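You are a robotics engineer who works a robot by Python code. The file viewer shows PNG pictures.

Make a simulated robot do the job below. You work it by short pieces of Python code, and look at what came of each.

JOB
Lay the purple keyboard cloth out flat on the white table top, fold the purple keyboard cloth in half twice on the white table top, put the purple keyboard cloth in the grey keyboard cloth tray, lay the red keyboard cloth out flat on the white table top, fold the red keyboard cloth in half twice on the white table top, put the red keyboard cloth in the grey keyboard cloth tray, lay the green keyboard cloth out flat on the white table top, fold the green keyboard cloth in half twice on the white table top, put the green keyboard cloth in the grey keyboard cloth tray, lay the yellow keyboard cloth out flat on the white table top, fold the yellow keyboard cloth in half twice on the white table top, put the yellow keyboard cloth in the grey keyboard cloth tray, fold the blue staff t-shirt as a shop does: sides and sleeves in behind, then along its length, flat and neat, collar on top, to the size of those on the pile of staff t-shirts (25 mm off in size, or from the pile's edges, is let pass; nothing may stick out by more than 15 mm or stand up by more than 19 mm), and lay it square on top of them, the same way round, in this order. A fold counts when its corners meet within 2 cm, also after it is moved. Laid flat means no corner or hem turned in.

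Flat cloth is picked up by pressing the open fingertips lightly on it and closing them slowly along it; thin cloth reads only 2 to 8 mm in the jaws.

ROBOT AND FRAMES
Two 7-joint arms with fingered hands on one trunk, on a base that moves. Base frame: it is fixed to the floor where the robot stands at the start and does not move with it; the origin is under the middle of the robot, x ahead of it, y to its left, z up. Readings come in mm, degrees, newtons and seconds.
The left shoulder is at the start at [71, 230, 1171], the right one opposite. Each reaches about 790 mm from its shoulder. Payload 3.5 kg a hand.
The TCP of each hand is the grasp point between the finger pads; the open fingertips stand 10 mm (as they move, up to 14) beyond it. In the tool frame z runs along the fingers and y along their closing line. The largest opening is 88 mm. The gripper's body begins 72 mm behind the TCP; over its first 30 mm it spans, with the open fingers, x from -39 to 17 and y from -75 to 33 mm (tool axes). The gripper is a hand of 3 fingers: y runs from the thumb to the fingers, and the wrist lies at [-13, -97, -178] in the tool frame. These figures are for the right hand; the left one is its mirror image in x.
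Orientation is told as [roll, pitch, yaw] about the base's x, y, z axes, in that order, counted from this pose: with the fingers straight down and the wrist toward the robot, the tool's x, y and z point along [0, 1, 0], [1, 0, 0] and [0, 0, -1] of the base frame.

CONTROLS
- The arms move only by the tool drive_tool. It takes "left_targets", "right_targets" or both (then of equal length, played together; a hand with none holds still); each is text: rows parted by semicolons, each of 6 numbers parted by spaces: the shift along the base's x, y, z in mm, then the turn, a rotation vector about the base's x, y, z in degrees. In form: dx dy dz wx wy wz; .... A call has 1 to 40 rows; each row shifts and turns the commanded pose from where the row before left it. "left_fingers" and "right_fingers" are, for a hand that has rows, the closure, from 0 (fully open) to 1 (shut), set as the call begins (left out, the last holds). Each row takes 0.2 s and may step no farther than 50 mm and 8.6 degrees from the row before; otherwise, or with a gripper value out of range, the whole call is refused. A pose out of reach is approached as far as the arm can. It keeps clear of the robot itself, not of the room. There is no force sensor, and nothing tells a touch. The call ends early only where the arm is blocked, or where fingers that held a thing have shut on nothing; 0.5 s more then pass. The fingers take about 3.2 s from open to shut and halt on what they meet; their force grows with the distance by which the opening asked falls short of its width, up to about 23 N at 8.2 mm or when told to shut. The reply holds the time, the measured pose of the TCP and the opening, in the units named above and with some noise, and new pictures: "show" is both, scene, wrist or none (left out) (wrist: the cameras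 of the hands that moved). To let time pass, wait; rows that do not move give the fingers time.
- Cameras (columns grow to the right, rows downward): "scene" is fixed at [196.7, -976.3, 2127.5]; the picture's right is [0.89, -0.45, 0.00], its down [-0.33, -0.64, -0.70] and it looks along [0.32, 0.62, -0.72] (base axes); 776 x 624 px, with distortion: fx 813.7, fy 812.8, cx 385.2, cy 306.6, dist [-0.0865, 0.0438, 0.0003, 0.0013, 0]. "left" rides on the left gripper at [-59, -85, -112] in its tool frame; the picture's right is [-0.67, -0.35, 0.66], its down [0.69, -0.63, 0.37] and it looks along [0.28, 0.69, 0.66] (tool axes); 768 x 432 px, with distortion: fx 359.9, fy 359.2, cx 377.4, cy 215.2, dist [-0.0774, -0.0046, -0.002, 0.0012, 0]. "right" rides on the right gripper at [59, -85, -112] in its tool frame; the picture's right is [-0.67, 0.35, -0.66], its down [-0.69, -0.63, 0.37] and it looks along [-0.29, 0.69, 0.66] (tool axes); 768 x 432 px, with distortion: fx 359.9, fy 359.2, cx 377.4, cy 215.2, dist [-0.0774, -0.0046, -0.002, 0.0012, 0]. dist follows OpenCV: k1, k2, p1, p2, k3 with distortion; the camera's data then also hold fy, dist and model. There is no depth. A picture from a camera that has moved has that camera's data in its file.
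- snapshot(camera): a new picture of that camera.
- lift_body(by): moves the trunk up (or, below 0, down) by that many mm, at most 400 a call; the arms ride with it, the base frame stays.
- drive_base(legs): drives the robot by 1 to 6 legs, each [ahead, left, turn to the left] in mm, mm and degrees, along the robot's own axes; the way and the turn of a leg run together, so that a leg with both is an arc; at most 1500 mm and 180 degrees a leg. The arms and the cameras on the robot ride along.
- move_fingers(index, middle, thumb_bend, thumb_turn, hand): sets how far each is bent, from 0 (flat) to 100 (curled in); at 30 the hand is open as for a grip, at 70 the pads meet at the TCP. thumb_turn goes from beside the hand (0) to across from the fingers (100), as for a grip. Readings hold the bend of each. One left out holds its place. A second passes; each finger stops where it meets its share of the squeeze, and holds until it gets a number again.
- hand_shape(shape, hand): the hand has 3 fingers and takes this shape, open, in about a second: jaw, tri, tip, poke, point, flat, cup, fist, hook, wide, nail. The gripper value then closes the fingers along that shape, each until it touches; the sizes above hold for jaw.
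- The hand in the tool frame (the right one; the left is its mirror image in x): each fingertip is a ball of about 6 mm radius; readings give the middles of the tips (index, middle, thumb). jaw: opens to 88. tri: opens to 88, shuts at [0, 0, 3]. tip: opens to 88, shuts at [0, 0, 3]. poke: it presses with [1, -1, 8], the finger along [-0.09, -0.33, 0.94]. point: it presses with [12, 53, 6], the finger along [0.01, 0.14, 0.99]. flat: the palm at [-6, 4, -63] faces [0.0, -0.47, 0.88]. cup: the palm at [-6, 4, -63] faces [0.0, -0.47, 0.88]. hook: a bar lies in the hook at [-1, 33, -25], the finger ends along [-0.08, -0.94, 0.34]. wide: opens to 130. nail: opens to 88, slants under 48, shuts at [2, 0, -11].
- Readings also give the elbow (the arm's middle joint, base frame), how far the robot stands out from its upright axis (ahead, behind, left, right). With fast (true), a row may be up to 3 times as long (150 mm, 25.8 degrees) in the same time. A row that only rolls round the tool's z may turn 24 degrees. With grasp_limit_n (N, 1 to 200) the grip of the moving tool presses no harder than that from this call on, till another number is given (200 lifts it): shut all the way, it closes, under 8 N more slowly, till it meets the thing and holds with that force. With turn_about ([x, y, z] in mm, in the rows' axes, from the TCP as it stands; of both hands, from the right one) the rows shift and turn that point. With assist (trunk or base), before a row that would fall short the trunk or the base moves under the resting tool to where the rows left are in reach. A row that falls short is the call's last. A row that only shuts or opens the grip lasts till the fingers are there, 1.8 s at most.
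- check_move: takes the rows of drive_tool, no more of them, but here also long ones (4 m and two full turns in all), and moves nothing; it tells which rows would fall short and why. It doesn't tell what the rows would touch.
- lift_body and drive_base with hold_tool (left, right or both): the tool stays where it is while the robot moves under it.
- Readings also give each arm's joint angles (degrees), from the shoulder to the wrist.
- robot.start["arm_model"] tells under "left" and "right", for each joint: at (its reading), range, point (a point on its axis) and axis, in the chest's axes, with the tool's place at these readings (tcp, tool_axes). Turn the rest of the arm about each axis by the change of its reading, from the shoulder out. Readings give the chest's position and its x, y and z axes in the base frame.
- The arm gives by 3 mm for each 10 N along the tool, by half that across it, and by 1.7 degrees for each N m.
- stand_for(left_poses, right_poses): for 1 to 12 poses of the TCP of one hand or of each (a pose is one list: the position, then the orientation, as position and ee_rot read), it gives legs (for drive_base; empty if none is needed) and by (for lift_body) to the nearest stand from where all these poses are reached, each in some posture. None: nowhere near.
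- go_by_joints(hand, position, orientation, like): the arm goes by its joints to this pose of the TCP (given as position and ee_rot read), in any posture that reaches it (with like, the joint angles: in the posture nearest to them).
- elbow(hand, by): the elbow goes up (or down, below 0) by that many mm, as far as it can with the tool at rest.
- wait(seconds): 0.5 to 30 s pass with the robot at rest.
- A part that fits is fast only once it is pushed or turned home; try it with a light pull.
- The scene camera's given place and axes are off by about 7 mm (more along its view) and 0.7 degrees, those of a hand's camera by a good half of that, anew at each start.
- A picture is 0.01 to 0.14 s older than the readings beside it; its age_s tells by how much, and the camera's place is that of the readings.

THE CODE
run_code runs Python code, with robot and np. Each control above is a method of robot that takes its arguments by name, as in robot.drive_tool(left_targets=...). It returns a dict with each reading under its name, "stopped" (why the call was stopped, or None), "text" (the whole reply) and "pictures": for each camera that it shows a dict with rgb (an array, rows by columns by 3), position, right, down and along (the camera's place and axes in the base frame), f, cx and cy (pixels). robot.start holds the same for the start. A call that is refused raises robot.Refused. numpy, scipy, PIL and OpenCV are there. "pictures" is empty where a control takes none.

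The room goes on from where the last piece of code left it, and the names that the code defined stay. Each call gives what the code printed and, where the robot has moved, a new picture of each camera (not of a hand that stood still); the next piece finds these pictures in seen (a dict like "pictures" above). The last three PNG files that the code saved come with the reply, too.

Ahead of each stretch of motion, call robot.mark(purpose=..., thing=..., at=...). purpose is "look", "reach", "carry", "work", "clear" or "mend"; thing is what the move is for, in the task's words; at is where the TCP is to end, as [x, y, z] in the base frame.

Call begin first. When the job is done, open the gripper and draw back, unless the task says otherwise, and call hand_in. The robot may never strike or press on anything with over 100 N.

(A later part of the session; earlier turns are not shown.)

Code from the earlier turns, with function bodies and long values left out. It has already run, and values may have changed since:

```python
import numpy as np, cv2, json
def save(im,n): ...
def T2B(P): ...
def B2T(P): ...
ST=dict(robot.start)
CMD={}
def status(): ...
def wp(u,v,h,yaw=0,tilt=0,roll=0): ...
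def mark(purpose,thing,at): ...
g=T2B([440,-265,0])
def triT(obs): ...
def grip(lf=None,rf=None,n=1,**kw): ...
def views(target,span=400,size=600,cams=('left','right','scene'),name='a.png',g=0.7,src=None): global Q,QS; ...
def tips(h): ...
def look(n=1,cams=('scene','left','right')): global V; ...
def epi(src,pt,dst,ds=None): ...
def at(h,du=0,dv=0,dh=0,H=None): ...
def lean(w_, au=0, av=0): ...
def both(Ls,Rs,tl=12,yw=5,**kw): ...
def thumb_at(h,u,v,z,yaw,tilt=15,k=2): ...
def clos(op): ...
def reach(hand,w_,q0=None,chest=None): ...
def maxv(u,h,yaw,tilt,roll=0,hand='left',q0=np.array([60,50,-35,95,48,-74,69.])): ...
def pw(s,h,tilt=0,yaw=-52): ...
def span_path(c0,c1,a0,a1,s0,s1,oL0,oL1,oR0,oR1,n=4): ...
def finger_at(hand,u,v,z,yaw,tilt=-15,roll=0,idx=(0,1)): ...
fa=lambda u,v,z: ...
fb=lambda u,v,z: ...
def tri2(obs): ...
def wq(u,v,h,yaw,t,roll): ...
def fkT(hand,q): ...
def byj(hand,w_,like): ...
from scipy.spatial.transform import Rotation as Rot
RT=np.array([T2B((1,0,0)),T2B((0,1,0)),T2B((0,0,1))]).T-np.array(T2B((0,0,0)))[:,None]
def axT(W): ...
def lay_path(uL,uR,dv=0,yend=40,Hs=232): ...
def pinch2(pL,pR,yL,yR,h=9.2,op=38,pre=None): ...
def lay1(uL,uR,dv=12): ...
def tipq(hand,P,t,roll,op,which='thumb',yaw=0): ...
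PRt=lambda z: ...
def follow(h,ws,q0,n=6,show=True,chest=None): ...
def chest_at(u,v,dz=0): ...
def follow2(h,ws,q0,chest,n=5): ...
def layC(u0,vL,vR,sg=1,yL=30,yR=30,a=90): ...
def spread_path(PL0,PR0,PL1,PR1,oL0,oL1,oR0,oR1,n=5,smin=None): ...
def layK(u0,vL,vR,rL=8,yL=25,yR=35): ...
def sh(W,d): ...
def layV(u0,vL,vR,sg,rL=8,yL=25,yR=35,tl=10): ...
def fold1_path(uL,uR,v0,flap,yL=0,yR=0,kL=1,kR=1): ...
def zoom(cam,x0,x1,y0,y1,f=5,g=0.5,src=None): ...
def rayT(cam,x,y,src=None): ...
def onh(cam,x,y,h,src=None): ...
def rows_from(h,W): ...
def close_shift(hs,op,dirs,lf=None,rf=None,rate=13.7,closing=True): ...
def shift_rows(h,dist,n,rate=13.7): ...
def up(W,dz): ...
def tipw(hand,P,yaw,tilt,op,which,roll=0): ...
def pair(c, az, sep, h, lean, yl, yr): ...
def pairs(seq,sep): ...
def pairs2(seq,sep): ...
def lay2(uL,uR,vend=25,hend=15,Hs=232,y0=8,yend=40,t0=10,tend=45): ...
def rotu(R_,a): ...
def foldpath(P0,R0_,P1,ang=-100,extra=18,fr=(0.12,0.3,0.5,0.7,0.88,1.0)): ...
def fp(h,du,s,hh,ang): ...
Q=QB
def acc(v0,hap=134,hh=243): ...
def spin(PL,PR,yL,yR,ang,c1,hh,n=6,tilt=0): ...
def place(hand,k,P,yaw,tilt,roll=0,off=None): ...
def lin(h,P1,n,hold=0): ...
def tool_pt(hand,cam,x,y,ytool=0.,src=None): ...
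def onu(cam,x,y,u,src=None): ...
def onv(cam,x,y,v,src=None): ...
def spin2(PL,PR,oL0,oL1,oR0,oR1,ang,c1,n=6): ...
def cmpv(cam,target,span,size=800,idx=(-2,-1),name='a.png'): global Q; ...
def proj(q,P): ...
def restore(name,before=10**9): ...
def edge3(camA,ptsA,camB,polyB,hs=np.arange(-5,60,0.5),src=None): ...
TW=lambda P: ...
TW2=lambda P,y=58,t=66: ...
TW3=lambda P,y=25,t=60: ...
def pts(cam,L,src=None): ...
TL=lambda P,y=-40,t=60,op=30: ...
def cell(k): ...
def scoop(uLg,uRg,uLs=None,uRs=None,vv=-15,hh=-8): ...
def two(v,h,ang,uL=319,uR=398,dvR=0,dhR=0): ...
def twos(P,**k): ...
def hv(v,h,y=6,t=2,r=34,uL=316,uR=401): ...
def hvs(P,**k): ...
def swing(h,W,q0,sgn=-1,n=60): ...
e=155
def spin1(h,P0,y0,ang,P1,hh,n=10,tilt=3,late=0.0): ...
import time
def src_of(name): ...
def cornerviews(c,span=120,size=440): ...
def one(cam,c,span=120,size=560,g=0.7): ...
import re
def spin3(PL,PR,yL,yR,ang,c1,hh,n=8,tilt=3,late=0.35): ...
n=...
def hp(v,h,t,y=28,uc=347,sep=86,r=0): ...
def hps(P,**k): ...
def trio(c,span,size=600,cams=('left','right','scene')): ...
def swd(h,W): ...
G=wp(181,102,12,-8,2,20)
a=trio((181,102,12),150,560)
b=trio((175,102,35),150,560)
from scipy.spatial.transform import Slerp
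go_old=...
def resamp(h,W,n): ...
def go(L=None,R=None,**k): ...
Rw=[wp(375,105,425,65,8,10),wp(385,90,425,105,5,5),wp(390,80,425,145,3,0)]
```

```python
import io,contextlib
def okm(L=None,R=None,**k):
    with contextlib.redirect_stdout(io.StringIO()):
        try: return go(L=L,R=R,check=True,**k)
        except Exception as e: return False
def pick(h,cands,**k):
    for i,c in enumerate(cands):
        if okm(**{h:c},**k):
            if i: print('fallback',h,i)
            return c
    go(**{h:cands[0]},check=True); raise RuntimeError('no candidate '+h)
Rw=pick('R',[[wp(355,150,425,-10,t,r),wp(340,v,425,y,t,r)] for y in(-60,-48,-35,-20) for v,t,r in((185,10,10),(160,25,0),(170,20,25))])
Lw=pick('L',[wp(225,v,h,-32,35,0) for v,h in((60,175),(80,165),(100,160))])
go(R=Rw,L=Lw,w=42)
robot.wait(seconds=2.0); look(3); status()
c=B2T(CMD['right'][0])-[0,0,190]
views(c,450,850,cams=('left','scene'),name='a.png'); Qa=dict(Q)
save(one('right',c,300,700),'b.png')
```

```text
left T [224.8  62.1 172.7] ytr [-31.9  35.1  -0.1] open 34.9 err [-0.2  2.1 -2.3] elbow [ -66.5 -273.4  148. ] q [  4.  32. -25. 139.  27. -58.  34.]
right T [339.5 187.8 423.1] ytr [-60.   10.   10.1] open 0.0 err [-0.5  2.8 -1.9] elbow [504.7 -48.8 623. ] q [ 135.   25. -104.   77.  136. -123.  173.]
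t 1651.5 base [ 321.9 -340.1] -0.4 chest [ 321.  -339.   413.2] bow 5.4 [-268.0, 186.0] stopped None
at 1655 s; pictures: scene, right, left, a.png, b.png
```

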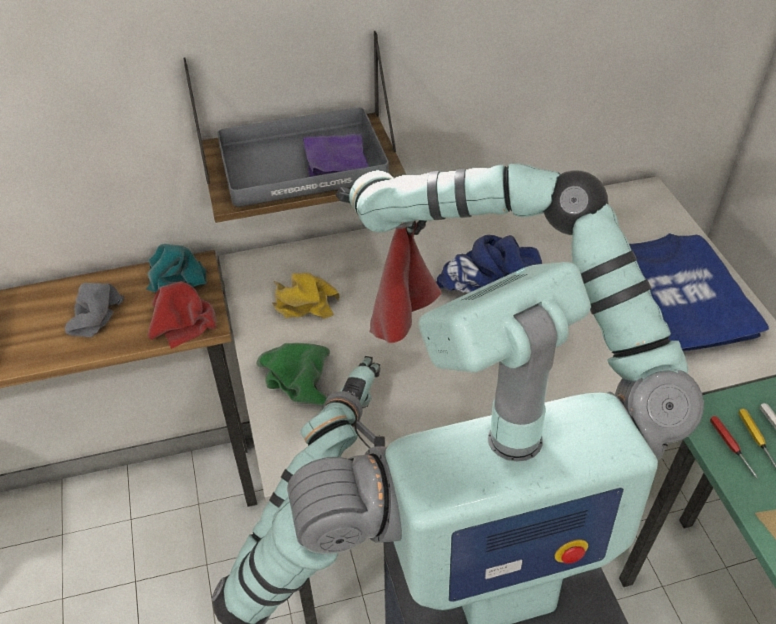

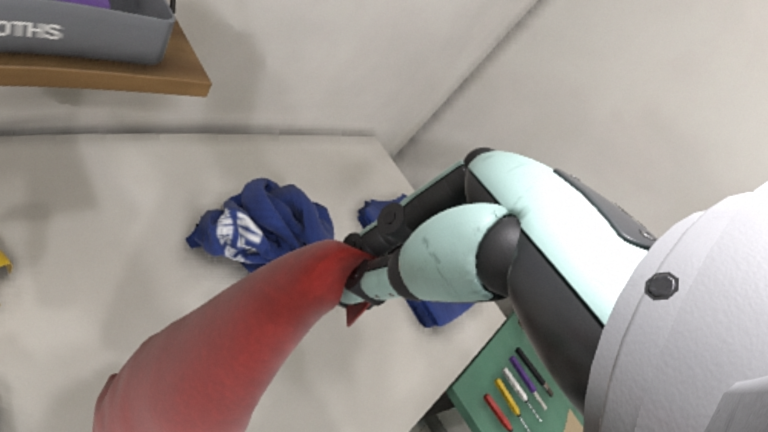

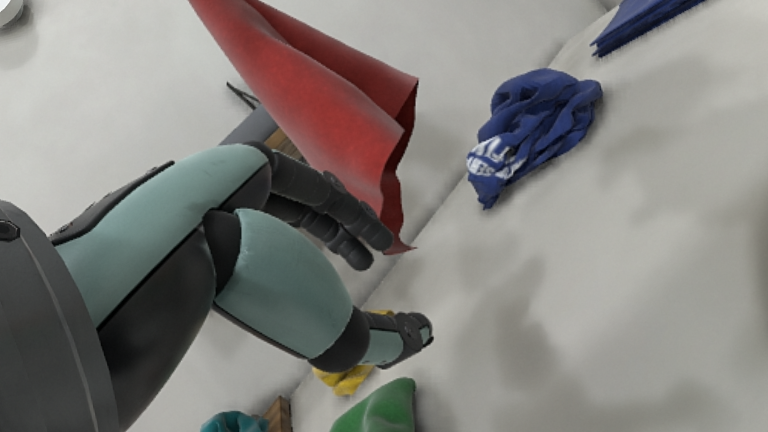

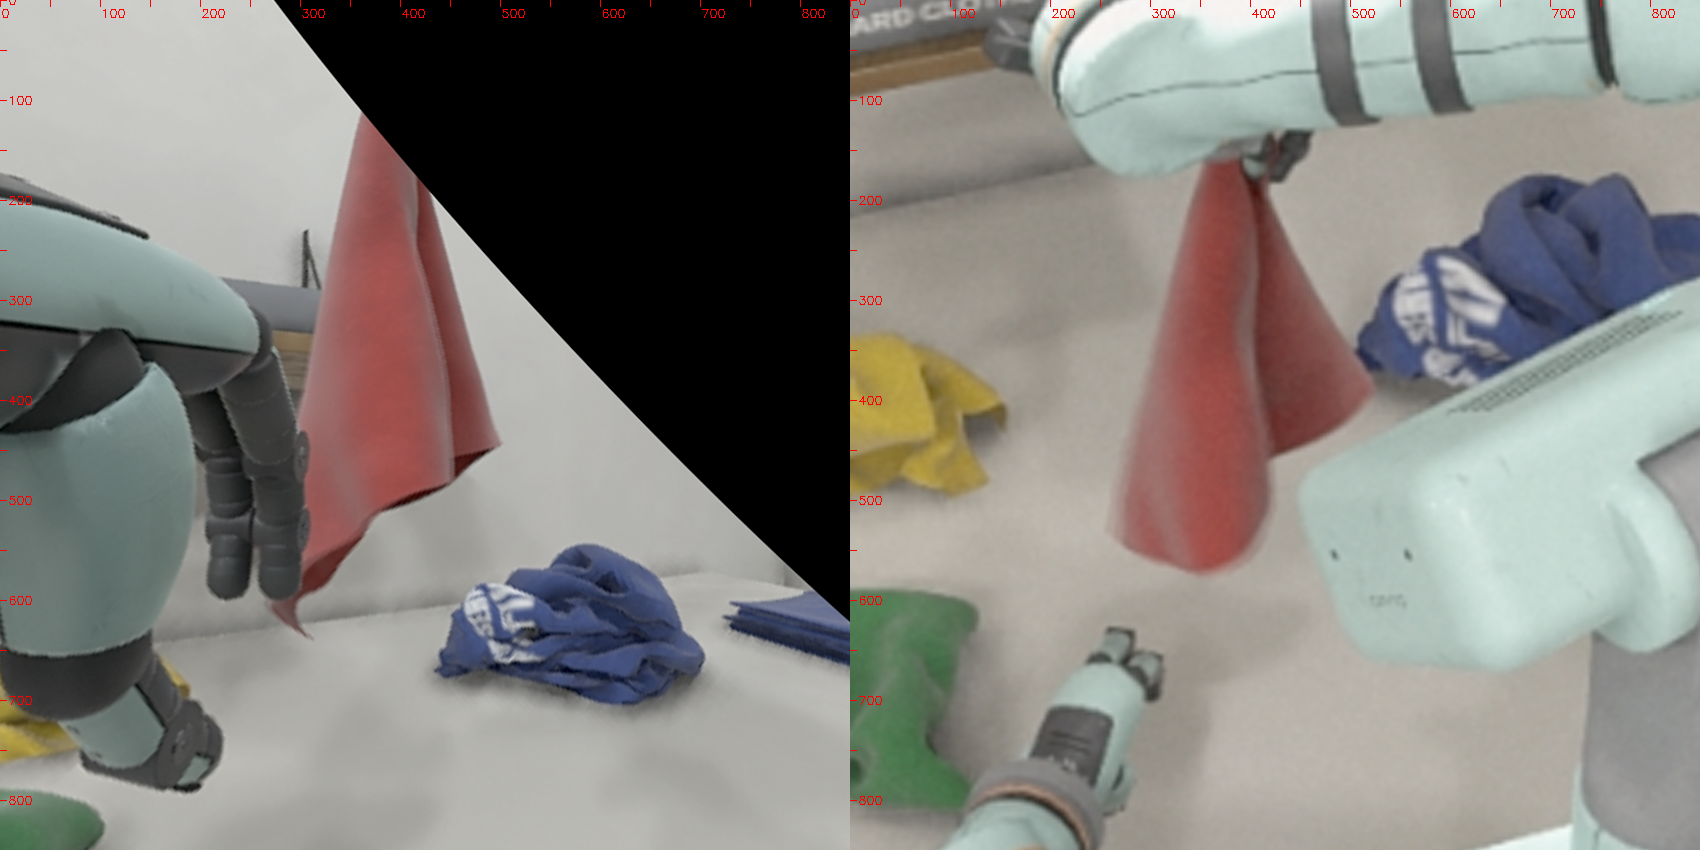

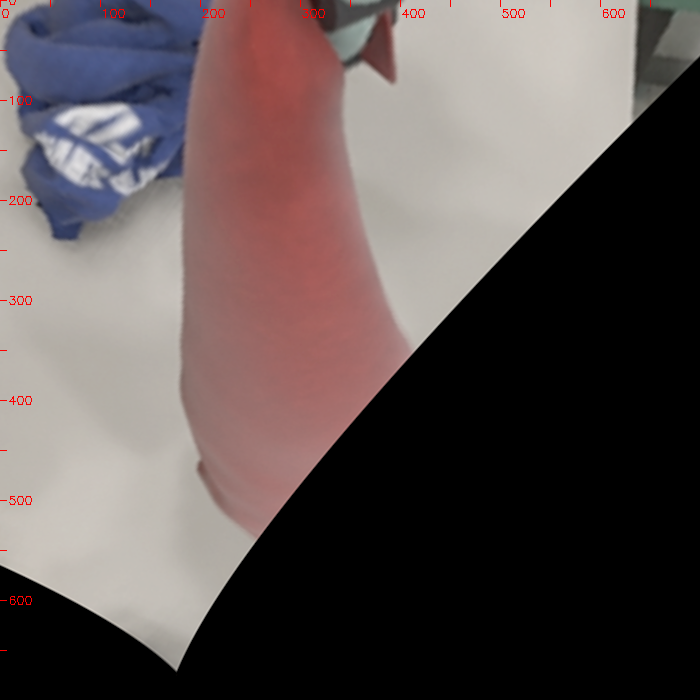

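```python
print([onv('left',313,640,v,Qa).round(0) for v in(170,200,230,260)])
mark('reach','red keyboard cloth',(290,130,110))
Lw=pick('L',[wp(290,v,h,y,t,0) for v,h,y,t in((115,112,-25,62),(125,115,-30,55),(130,120,-35,50))])
go(L=Lw,v=130,hold=2); look(3); status()
views((330,205,130),200,850,cams=('left','scene'),name='a.png'); Qb=dict(Q)
```

```text
[array([276., 170., 136.]), array([285., 200., 127.]), array([294., 230., 118.]), array([302., 260., 108.])]
left T [290.  116.4 110. ] ytr [-24.6  61.8  -0.4] open 34.9 err [ 0.   1.4 -2. ] elbow [  75.2 -325.5  109. ] q [ -4.   3. -25. 106. -16.   3.  14.]
right T [339.8 187.7 423.1] ytr [-60.    9.9  10. ] open 0.0 err [-0.2  2.7 -1.9] elbow [504.4 -47.9 623. ] q [ 135.   25. -104.   77.  136. -123.  173.]
t 1657.2 base [ 321.9 -340.1] -0.4 chest [ 321.1 -339.4  413.2] bow 5.4 [-268.0, 186.0] stopped None
at 1658 s; pictures: scene, left, a.png
```

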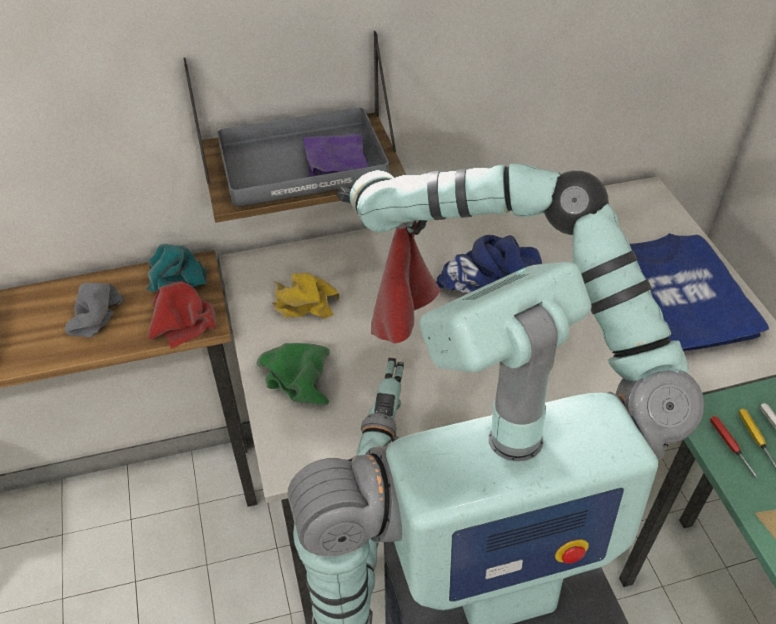

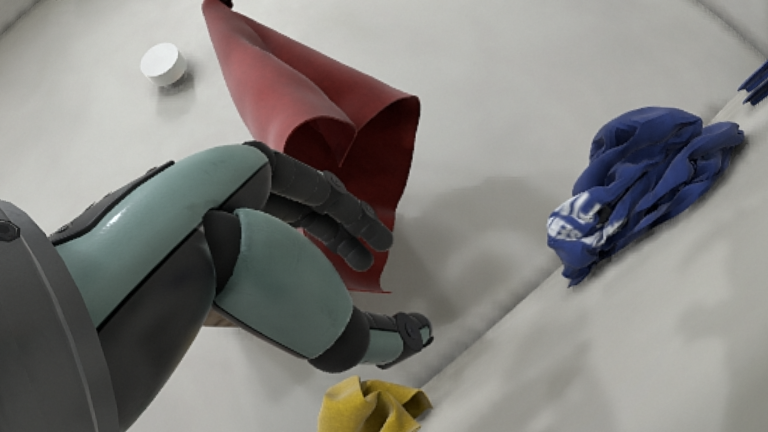

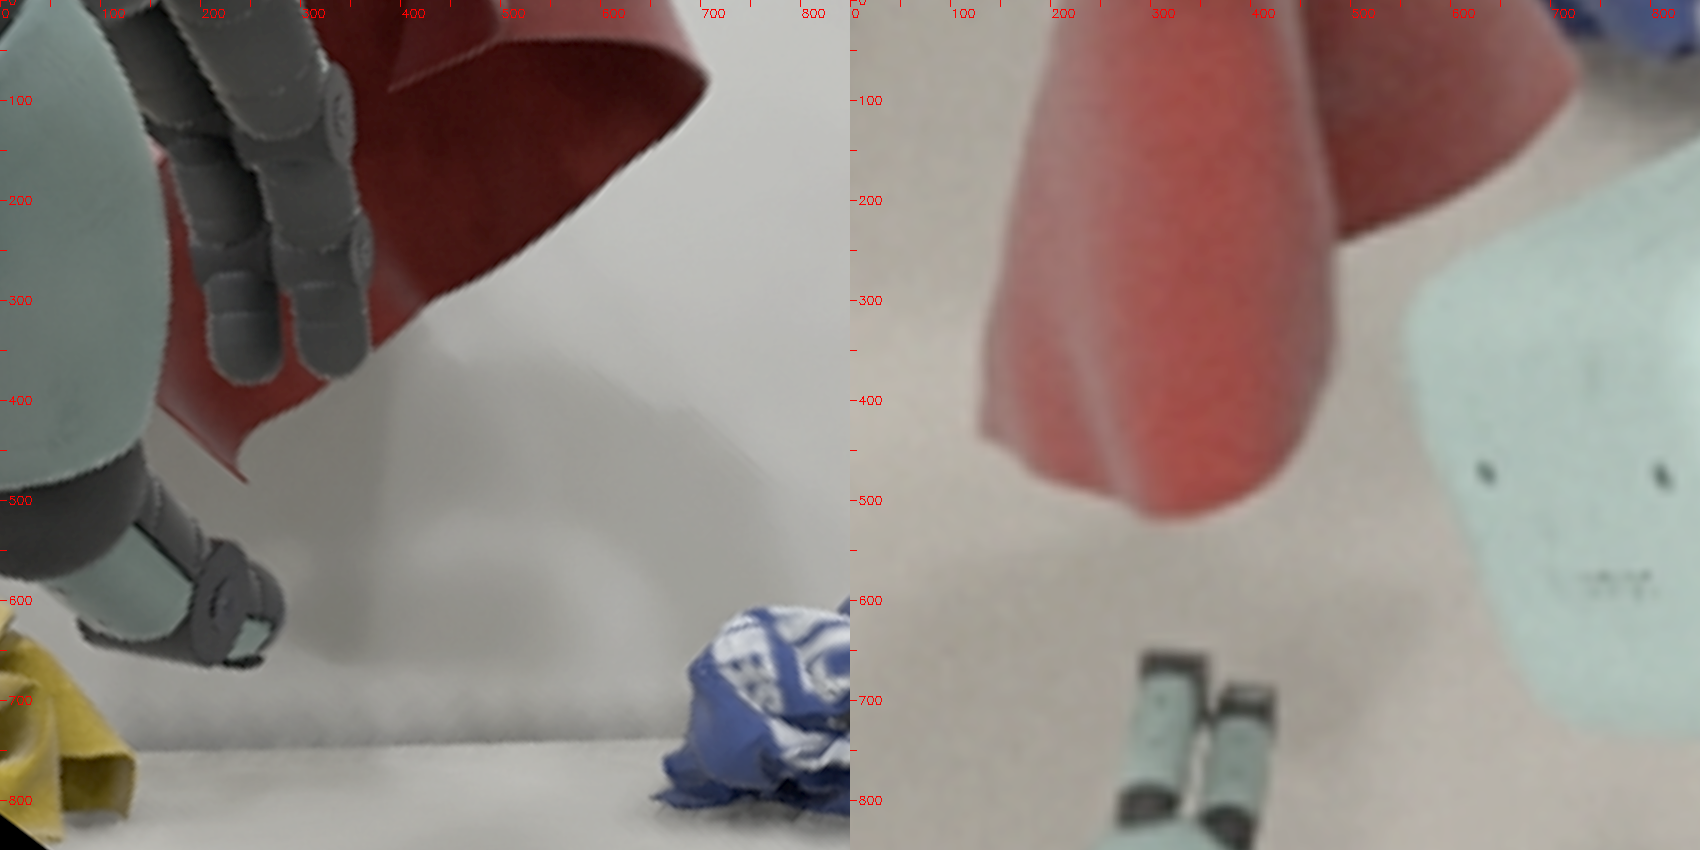

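```python
T1=triT([(Qa['left'],313,640),(Qb['left'],247,483)]); print(T1, triT([(Qa['left'],296,605),(Qb['left'],245,435)]), triT([(Qa['left'],500,445),(Qb['left'],708,82)]))
tip=T1[0]
Rw=pick('R',[wp(350,v,h,-58,10,10) for v,h in((165,480),(150,480),(150,460))])
d=B2T(Rw[0])-B2T(CMD['right'][0]); tip2=tip+d; print(tip2)
Lw=pick('L',[[wp(250,135,135,-22,35,-45),wp(tip2[0]-75,tip2[1]-25,tip2[2]-5,y,8,-85),wp(tip2[0]-62,tip2[1]+2,tip2[2]-3,y,0,r)] for y,r in((-10,-108),(-10,-98),(0,-90),(10,-90))])
go(L=Lw,R=Rw,v=120,hold=5); look(3); status()
views(tip2+[0,0,15],170,850,cams=('left','scene'),name='a.png'); Qc=dict(Q)
```

```text
(array([290.7, 224.5, 118.4]), [1.5, 1.5]) (array([288.7, 248.3, 133.1]), [0.2, 0.2]) (array([406.9, 211.3, 226.1]), [1.5, 1.5])
[300.7 204.5 173.4]
left T [238.3 208.2 167.8] ytr [ -10.2    0.1 -108.2] open 34.9 err [-0.4  1.8 -2.6] elbow [-58.5 -57.2 277. ] q [ 56.  42. -84.  64.  31.  65. 107.]
right T [349.1 167.5 478.5] ytr [-57.9   9.9   9.7] open 0.0 err [-0.9  2.5 -1.5] elbow [511.6 -87.2 666. ] q [ 145.   28. -109.   79.  142. -119.  165.]
t 1662.7 base [ 321.9 -340.1] -0.4 chest [ 320.7 -337.9  412.4] bow 5.5 [-268.0, 186.0] stopped None
at 1664 s; pictures: scene, right, left, a.png
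```

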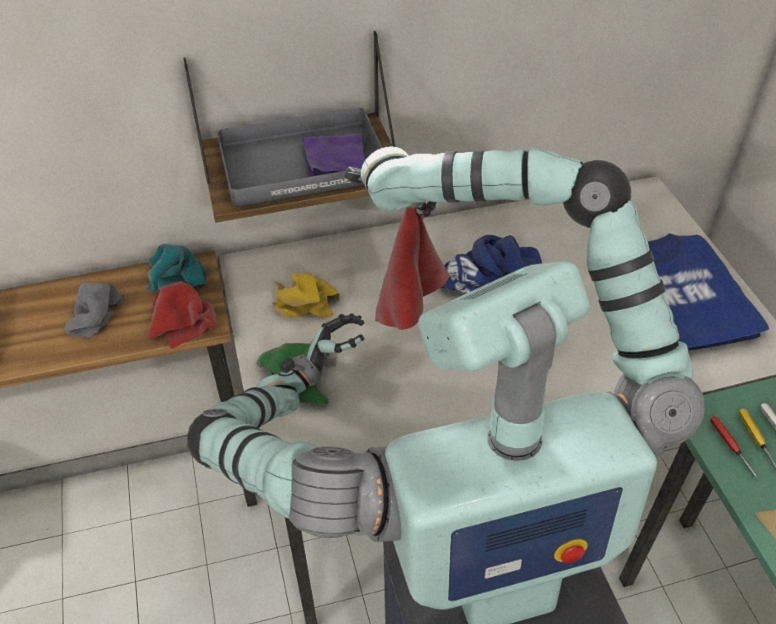

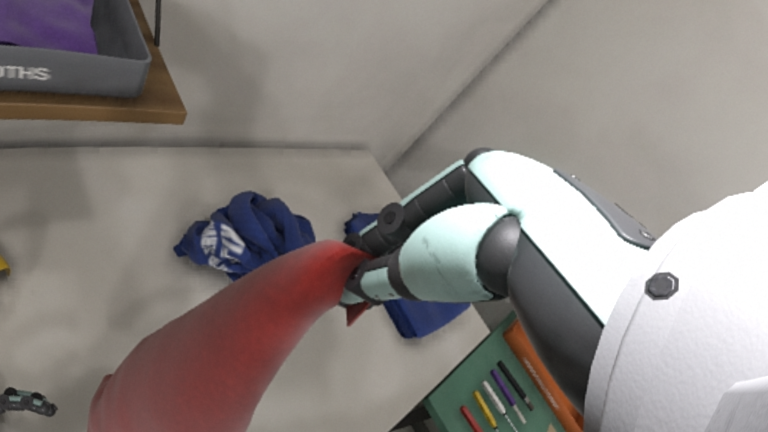

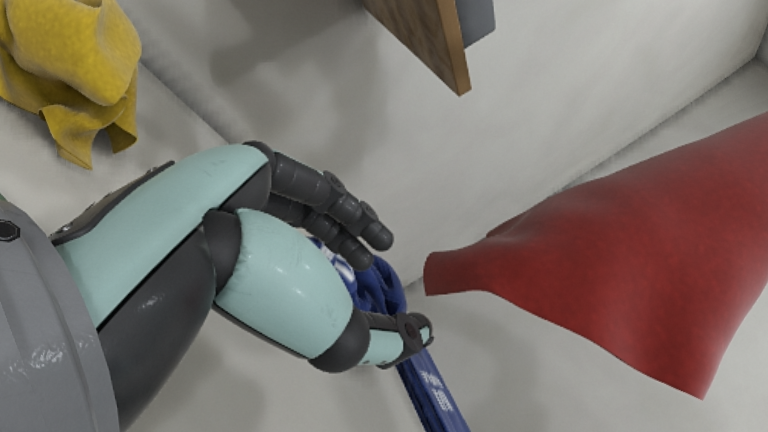

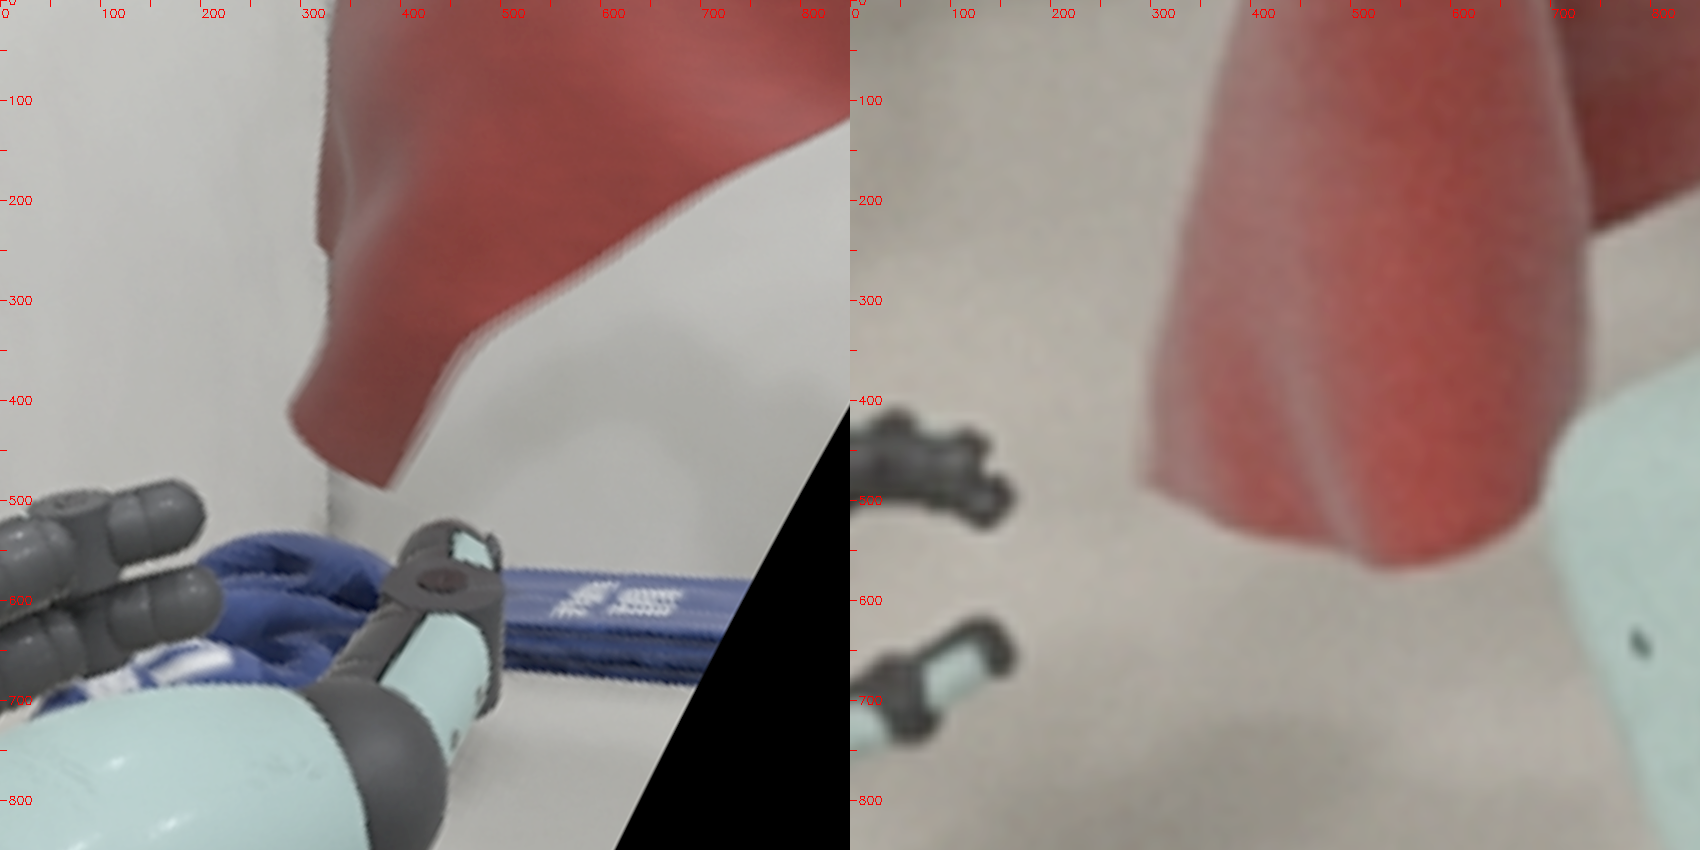

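```python
print([onu('left',386,490,u,Qc).round(0) for u in(290,300,310)])
Rw=pick('R',[[wp(355,190,480,-22,10,10),wp(360,v,480,14,10,10)] for v in(225,210,240)])
go(R=Rw,L=wp(238,196,160,-5,0,-112),w=40); robot.wait(seconds=2.0); look(3); status()
a=np.radians(72); M=np.array([[np.cos(a),-np.sin(a)],[np.sin(a),np.cos(a)]])
tip3=np.array([*(B2T(Rw[-1][0])[:2]+M@(tip2[:2]-[350,165])),tip2[2]]); print(tip3)
views(tip3+[0,0,15],170,850,cams=('left','scene'),name='a.png'); Qd=dict(Q)
```

```text
[array([290., 209., 176.]), array([300., 212., 175.]), array([310., 216., 175.])]
left T [238.1 198.  157.4] ytr [  -5.1   -0.1 -112.2] open 34.9 err [ 0.1  2.  -2.6] elbow [-62.1 -74.2 255. ] q [ 51.  42. -80.  68.  35.  64. 100.]
right T [360.  227.7 478.7] ytr [14.2  9.8  9.9] open 0.0 err [ 0.   2.7 -1.3] elbow [670.  -33.7 563. ] q [113.  53. -73.  89. 105. -77.  77.]
t 1666.1 base [ 321.9 -340.1] -0.4 chest [ 321.5 -337.7  412.4] bow 5.5 [-268.0, 186.0] stopped None
[307.2 190.3 173.4]
at 1669 s; pictures: scene, right, left, a.png
```

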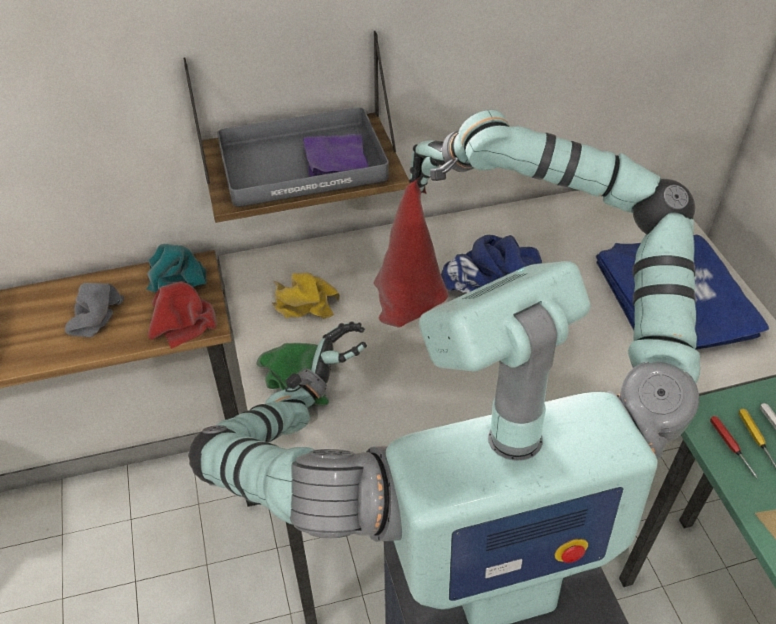

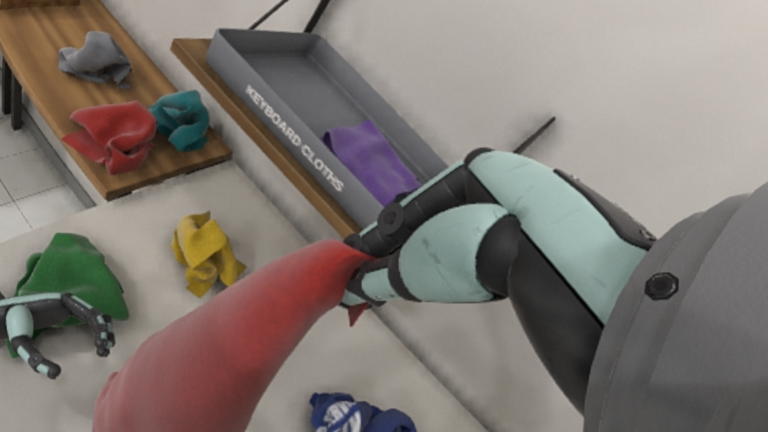

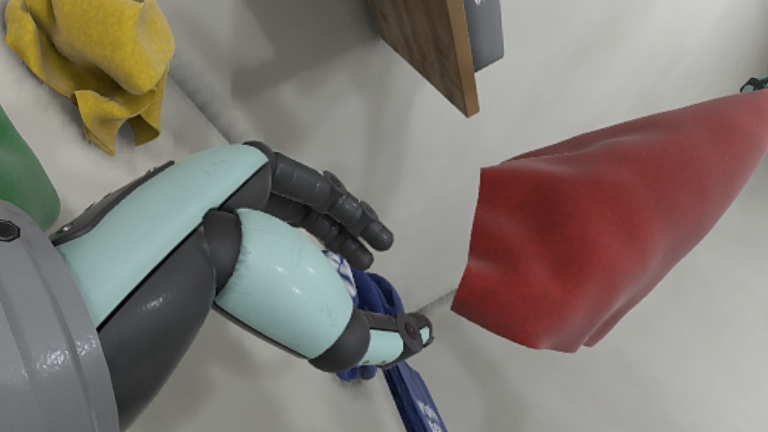

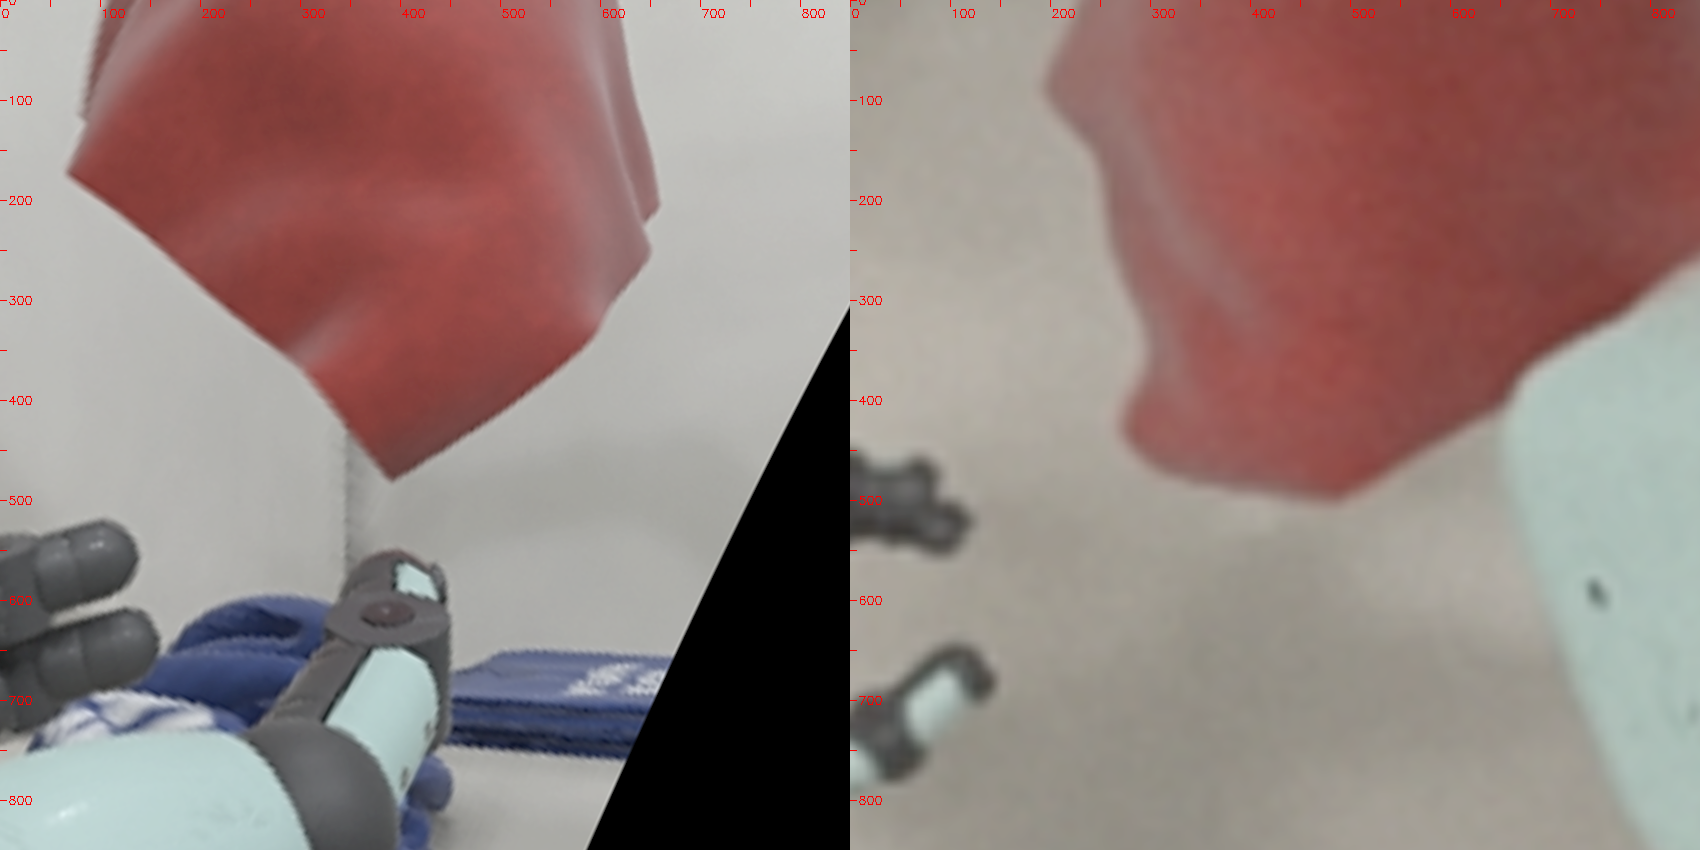

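```python
def rayT(Qx,cam,x,y):
    a=B2T(Qx[cam]['position']); b=onh(cam,x,y,a[2]-100 if onh(cam,x,y,a[2]-100,Qx) is not None else a[2]+100,Qx)
    d=b-a; d/=np.linalg.norm(d); return a,d
def lsq(rays):
    A=sum(np.eye(3)-np.outer(d,d) for a,d in rays); b=sum((np.eye(3)-np.outer(d,d))@a for a,d in rays); X=np.linalg.solve(A,b)
    return X,[round(float(np.linalg.norm(np.cross(X-a,d))),1) for a,d in rays]
def mv(ray,P0,P1,ang):
    M=Rot.from_euler('z',ang,degrees=True).as_matrix(); return np.array(P1)+M@(ray[0]-np.array(P0)),M@ray[1]
Pa=(339.6,187.7,423.1); Pc=(349.1,167.5,478.5); Pd=(360,227.7,478.7)
tp,e=lsq([mv(rayT(Qa,'left',313,640),Pa,Pd,74.2),mv(rayT(Qb,'left',247,483),Pa,Pd,74.2),mv(rayT(Qc,'left',386,490),Pc,Pd,72.1),rayT(Qd,'left',392,481)]); print('tip',tp.round(1),e)
K1,e1=lsq([mv(rayT(Qc,'left',288,410),Pc,Pd,72.1),rayT(Qd,'left',298,368),rayT(Qd,'scene',275,430)]); print('K1',K1.round(1),e1)
K2,e2=lsq([mv(rayT(Qc,'left',462,335),Pc,Pd,72.1),rayT(Qd,'left',590,335),rayT(Qd,'scene',490,500)]); print('K2',K2.round(1),e2)
u1=(K1-tp)/np.linalg.norm(K1-tp); u2=(K2-tp)/np.linalg.norm(K2-tp); n=np.cross(u1,u2); n/=np.linalg.norm(n); n*=np.sign(n[1]); print(u1.round(2),u2.round(2),n.round(2),np.degrees(np.arccos(u1@u2)))
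def pose_yz(P,y,z):
    y=np.array(y,float); y/=np.linalg.norm(y); z=np.array(z,float); z=z-y*(z@y); z/=np.linalg.norm(z)
    return T2B(P),RT@np.column_stack([np.cross(y,z),y,z])
b=(u1+u2)/np.linalg.norm(u1+u2); g=tp+20*b; print('g',g.round(1),'b',b.round(2))
Mx=RT.T@CMD['left'][1]; print('now y',Mx[:,1].round(2),'z',Mx[:,2].round(2))
```

```text
Traceback (most recent call last):
  File "code564", line 10, in <module>
    tp,e=lsq([mv(rayT(Qa,'left',313,640),Pa,Pd,74.2),mv(rayT(Qb,'left',247,483),Pa,Pd,74.2),mv(rayT(Qc,'left',386,490),Pc,Pd,72.1),rayT(Qd,'left',392,481)]); print('tip',tp.round(1),e)
                 ~~~~^^^^^^^^^^^^^^^^^^^
  File "code564", line 2, in rayT
    a=B2T(Qx[cam]['position']); b=onh(cam,x,y,a[2]-100 if onh(cam,x,y,a[2]-100,Qx) is not None else a[2]+100,Qx)
                                                          ~~~^^^^^^^^^^^^^^^^^^^^^
  File "code294", line 6, in onh
    o,d=rayT(cam,x,y,src); return o+d*(h-o[2])/d[2]
        ~~~~^^^^^^^^^^^^^
  File "code564", line 2, in rayT
    a=B2T(Qx[cam]['position']); b=onh(cam,x,y,a[2]-100 if onh(cam,x,y,a[2]-100,Qx) is not None else a[2]+100,Qx)
          ~~^^^^^
IndexError: string index out of range
at 1669 s; pictures: none, as the robot has not moved
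```

```python
restore('rayT',before=564)
defs={}
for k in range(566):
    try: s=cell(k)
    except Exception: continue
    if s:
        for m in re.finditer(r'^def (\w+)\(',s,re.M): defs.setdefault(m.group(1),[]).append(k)
print({n:v for n,v in defs.items() if len(v)>1 and v[-1]>535 and v[0]<535})
def rq(Qx,cam,x,y):
    o,d=rayT(cam,x,y,Qx); return o,d/np.linalg.norm(d)
Pa=(339.6,187.7,423.1); Pc=(349.1,167.5,478.5); Pd=(360,227.7,478.7)
tp,e=lsq([mv(rq(Qa,'left',313,640),Pa,Pd,74.2),mv(rq(Qb,'left',247,483),Pa,Pd,74.2),mv(rq(Qc,'left',386,490),Pc,Pd,72.1),rq(Qd,'left',392,481)]); print('tip',tp.round(1),e)
K1,e1=lsq([mv(rq(Qc,'left',288,410),Pc,Pd,72.1),rq(Qd,'left',298,368),rq(Qd,'scene',275,430)]); print('K1',K1.round(1),e1)
K2,e2=lsq([mv(rq(Qc,'left',462,335),Pc,Pd,72.1),rq(Qd,'left',590,335),rq(Qd,'scene',490,500)]); print('K2',K2.round(1),e2)
u1=(K1-tp)/np.linalg.norm(K1-tp); u2=(K2-tp)/np.linalg.norm(K2-tp); n=np.cross(u1,u2); n/=np.linalg.norm(n); n*=np.sign(n[1]); print(u1.round(2),u2.round(2),n.round(2),np.degrees(np.arccos(u1@u2)))
def pose_yz(P,y,z):
    y=np.array(y,float); y/=np.linalg.norm(y); z=np.array(z,float); z=z-y*(z@y); z/=np.linalg.norm(z)
    return T2B(P),RT@np.column_stack([np.cross(y,z),y,z])
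bs=(u1+u2)/np.linalg.norm(u1+u2); gp=tp+20*bs; print('g',gp.round(1),'b',bs.round(2))
Mx=RT.T@CMD['left'][1]; print('now y',Mx[:,1].round(2),'z',Mx[:,2].round(2))
```

```text
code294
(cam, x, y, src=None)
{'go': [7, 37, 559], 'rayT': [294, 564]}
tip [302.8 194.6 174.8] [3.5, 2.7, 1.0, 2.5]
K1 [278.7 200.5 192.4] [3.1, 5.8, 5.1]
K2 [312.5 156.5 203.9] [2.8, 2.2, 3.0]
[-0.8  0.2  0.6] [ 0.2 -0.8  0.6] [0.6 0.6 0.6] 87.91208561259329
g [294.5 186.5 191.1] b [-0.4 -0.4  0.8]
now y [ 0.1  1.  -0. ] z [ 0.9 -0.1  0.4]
at 1669 s; pictures: none, as the robot has not moved
```

```python
Rw=wp(345,252,480,59,10,10); Pe=np.array([345,254.7,478.7])
M=Rot.from_euler('z',45,degrees=True).as_matrix(); f=lambda p: Pe+M@(np.array(p)-np.array(Pd))
gq=f(gp); tq_=f(tp); print(gq.round(1),tq_.round(1),(M@n).round(2))
mark('reach','red keyboard cloth',gq)
c=[]
for y,z in(((0,0.9,0.43),(0.93,-0.16,0.33)),((0,0.95,0.3),(0.95,-0.1,0.28)),((0,1,0.1),(0.95,0,0.3))):
    z_=np.array(z)/np.linalg.norm(z); off=np.array([0,-2,2.5])
    c.append([pose_yz(gq+off-48*z_,y,z),pose_yz(gq+off-2*z_,y,z)])
Lw=pick('L',c)
go(L=Lw[0],R=Rw,w=35,lf=clos(36)); robot.wait(seconds=1.5); look(2); a=trio(gq,130,560)
go(L=Lw[1],v=60,hold=1); look(2); b=trio(gq,130,560); print(tips('left'))
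views(gq,130,560,cams=('left',),name='c.png')
print('pred',proj(Q['left'],T2B(tq_)) if 'proj' in globals() else None)
save(np.vstack([a,b]),'a.png')
```

```text
[327.9 179.3 191.1] [327.9 190.8 174.8] [-0.   0.8  0.6]
[[326.9 198.4 205.8]
 [332.3 203.6 193.7]
 [328.3 157.4 180.5]]
pred [[239.5 352.1]]
at 1677 s; pictures: scene, right, left, c.png, a.png
```

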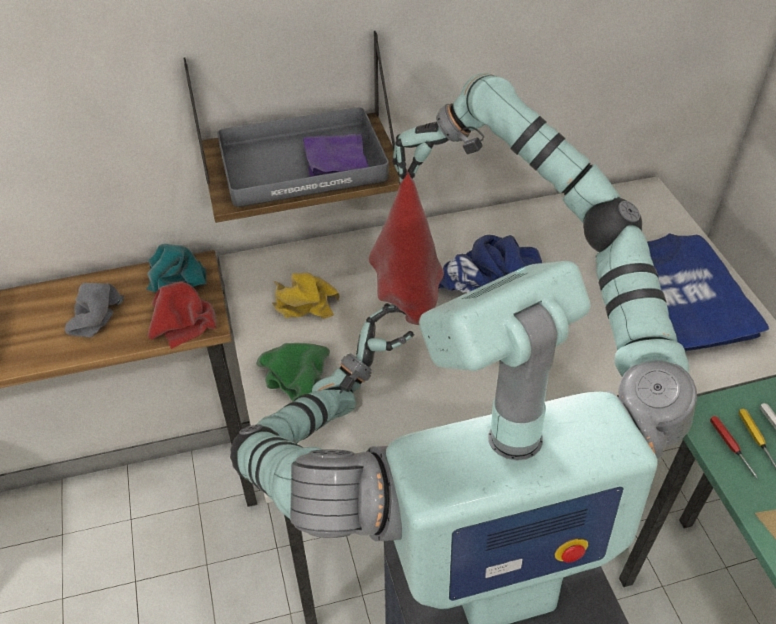

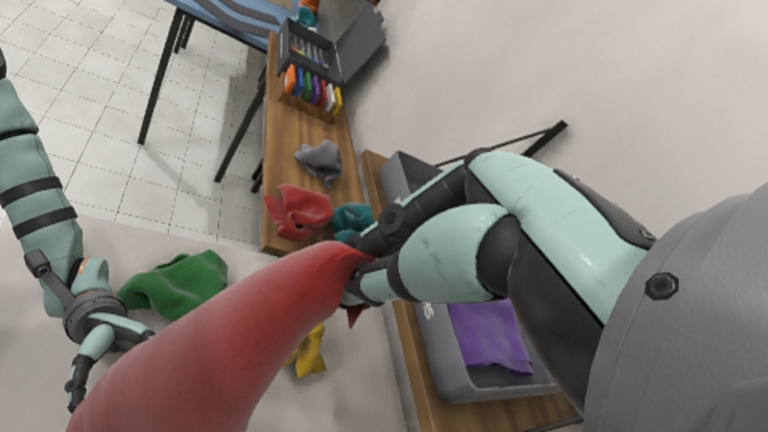

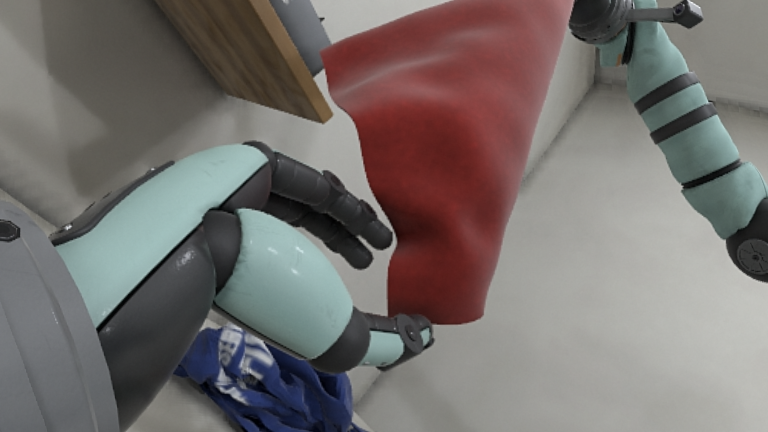

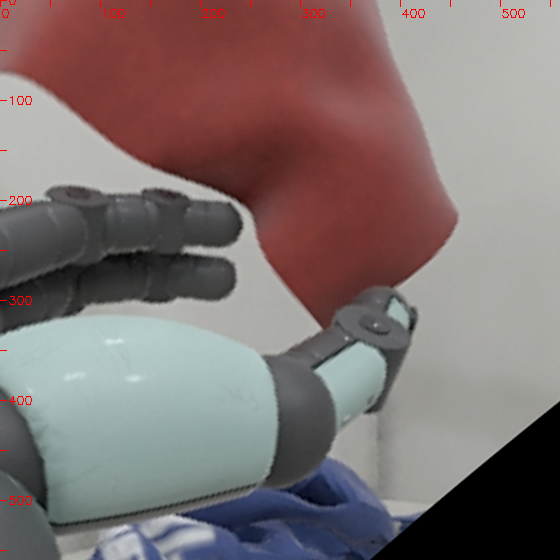

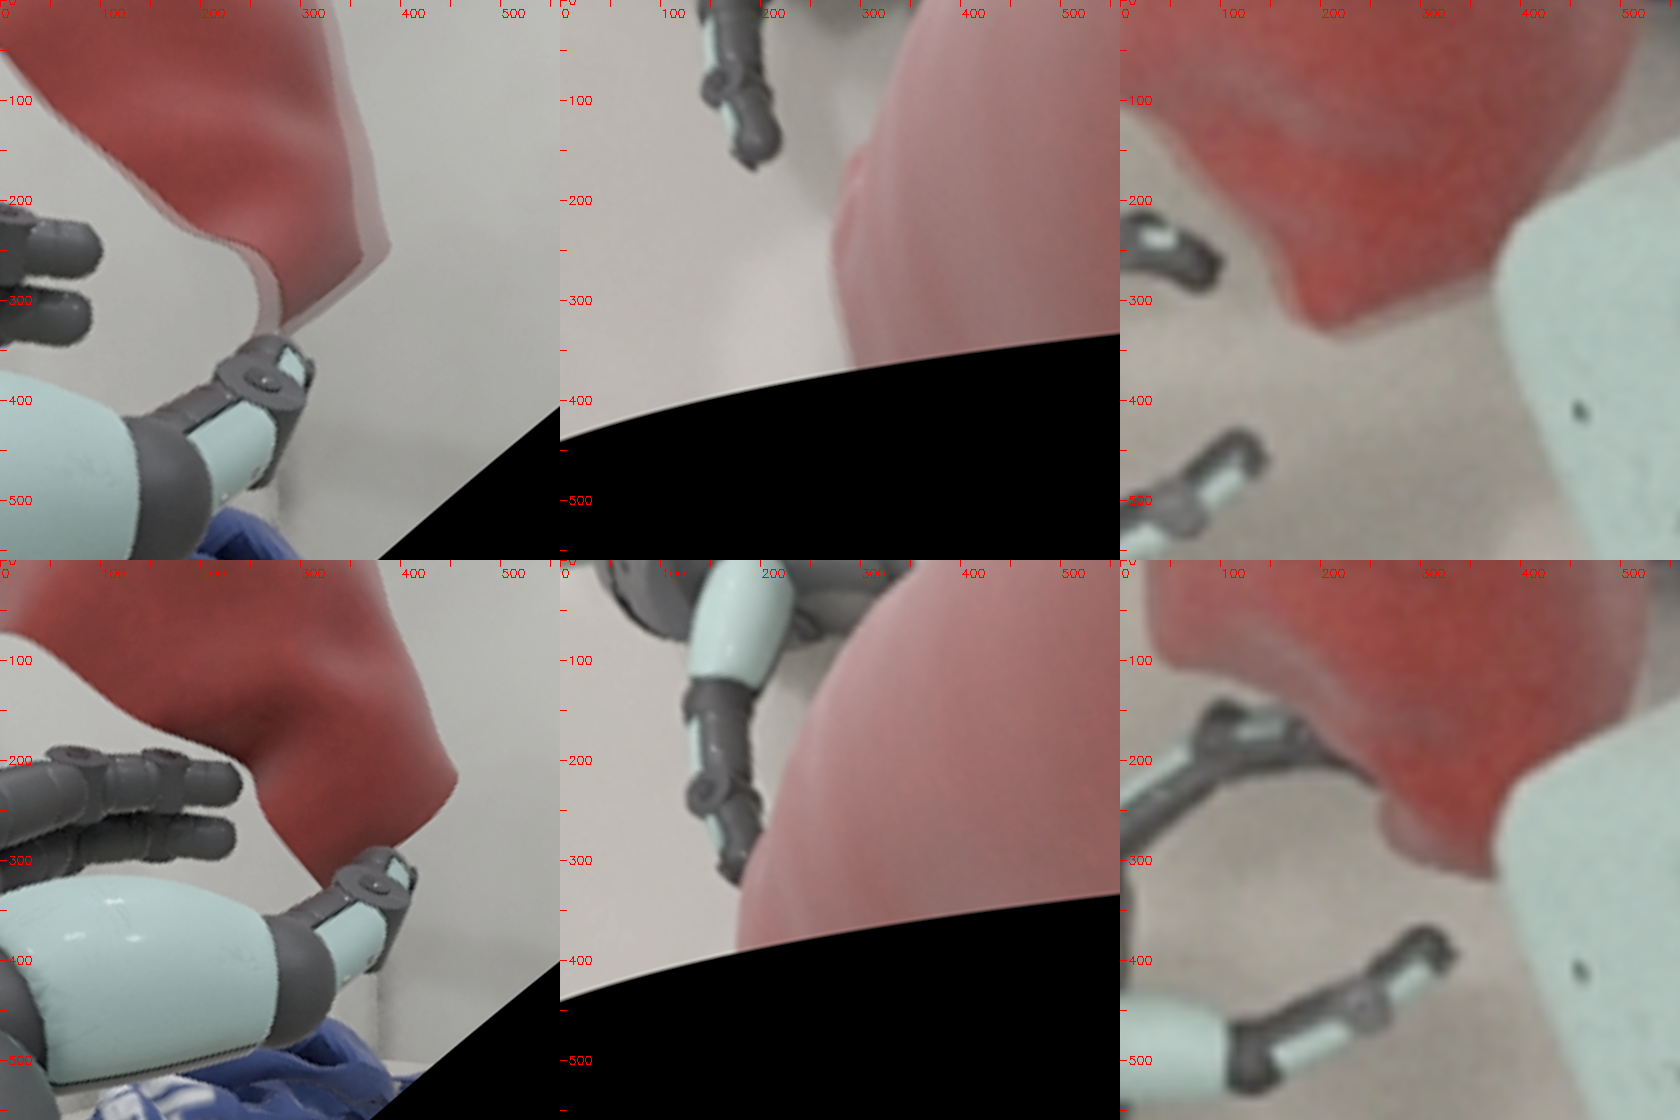

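```python
robot.wait(seconds=2.5); look(1); a=trio(gq,110,560)
time.sleep(0.4); look(1); b=trio(gq,110,560); save(np.vstack([a,b]),'a.png')
views(gq,110,560,cams=('left','right','scene'),name='c.png')
for c in('left','scene'): print(c,proj(Q[c],np.array([T2B(tq_),T2B(gq),T2B(f(K1)),T2B(f(K2))])).round(0).tolist())
```

```text
left [[232.0, 365.0], [280.0, 280.0], [220.0, 256.0], [393.0, 241.0]]
scene [[263.0, 294.0], [280.0, 280.0], [179.0, 304.0], [459.0, 228.0]]
at 1679 s; pictures: scene, a.png, c.png
```

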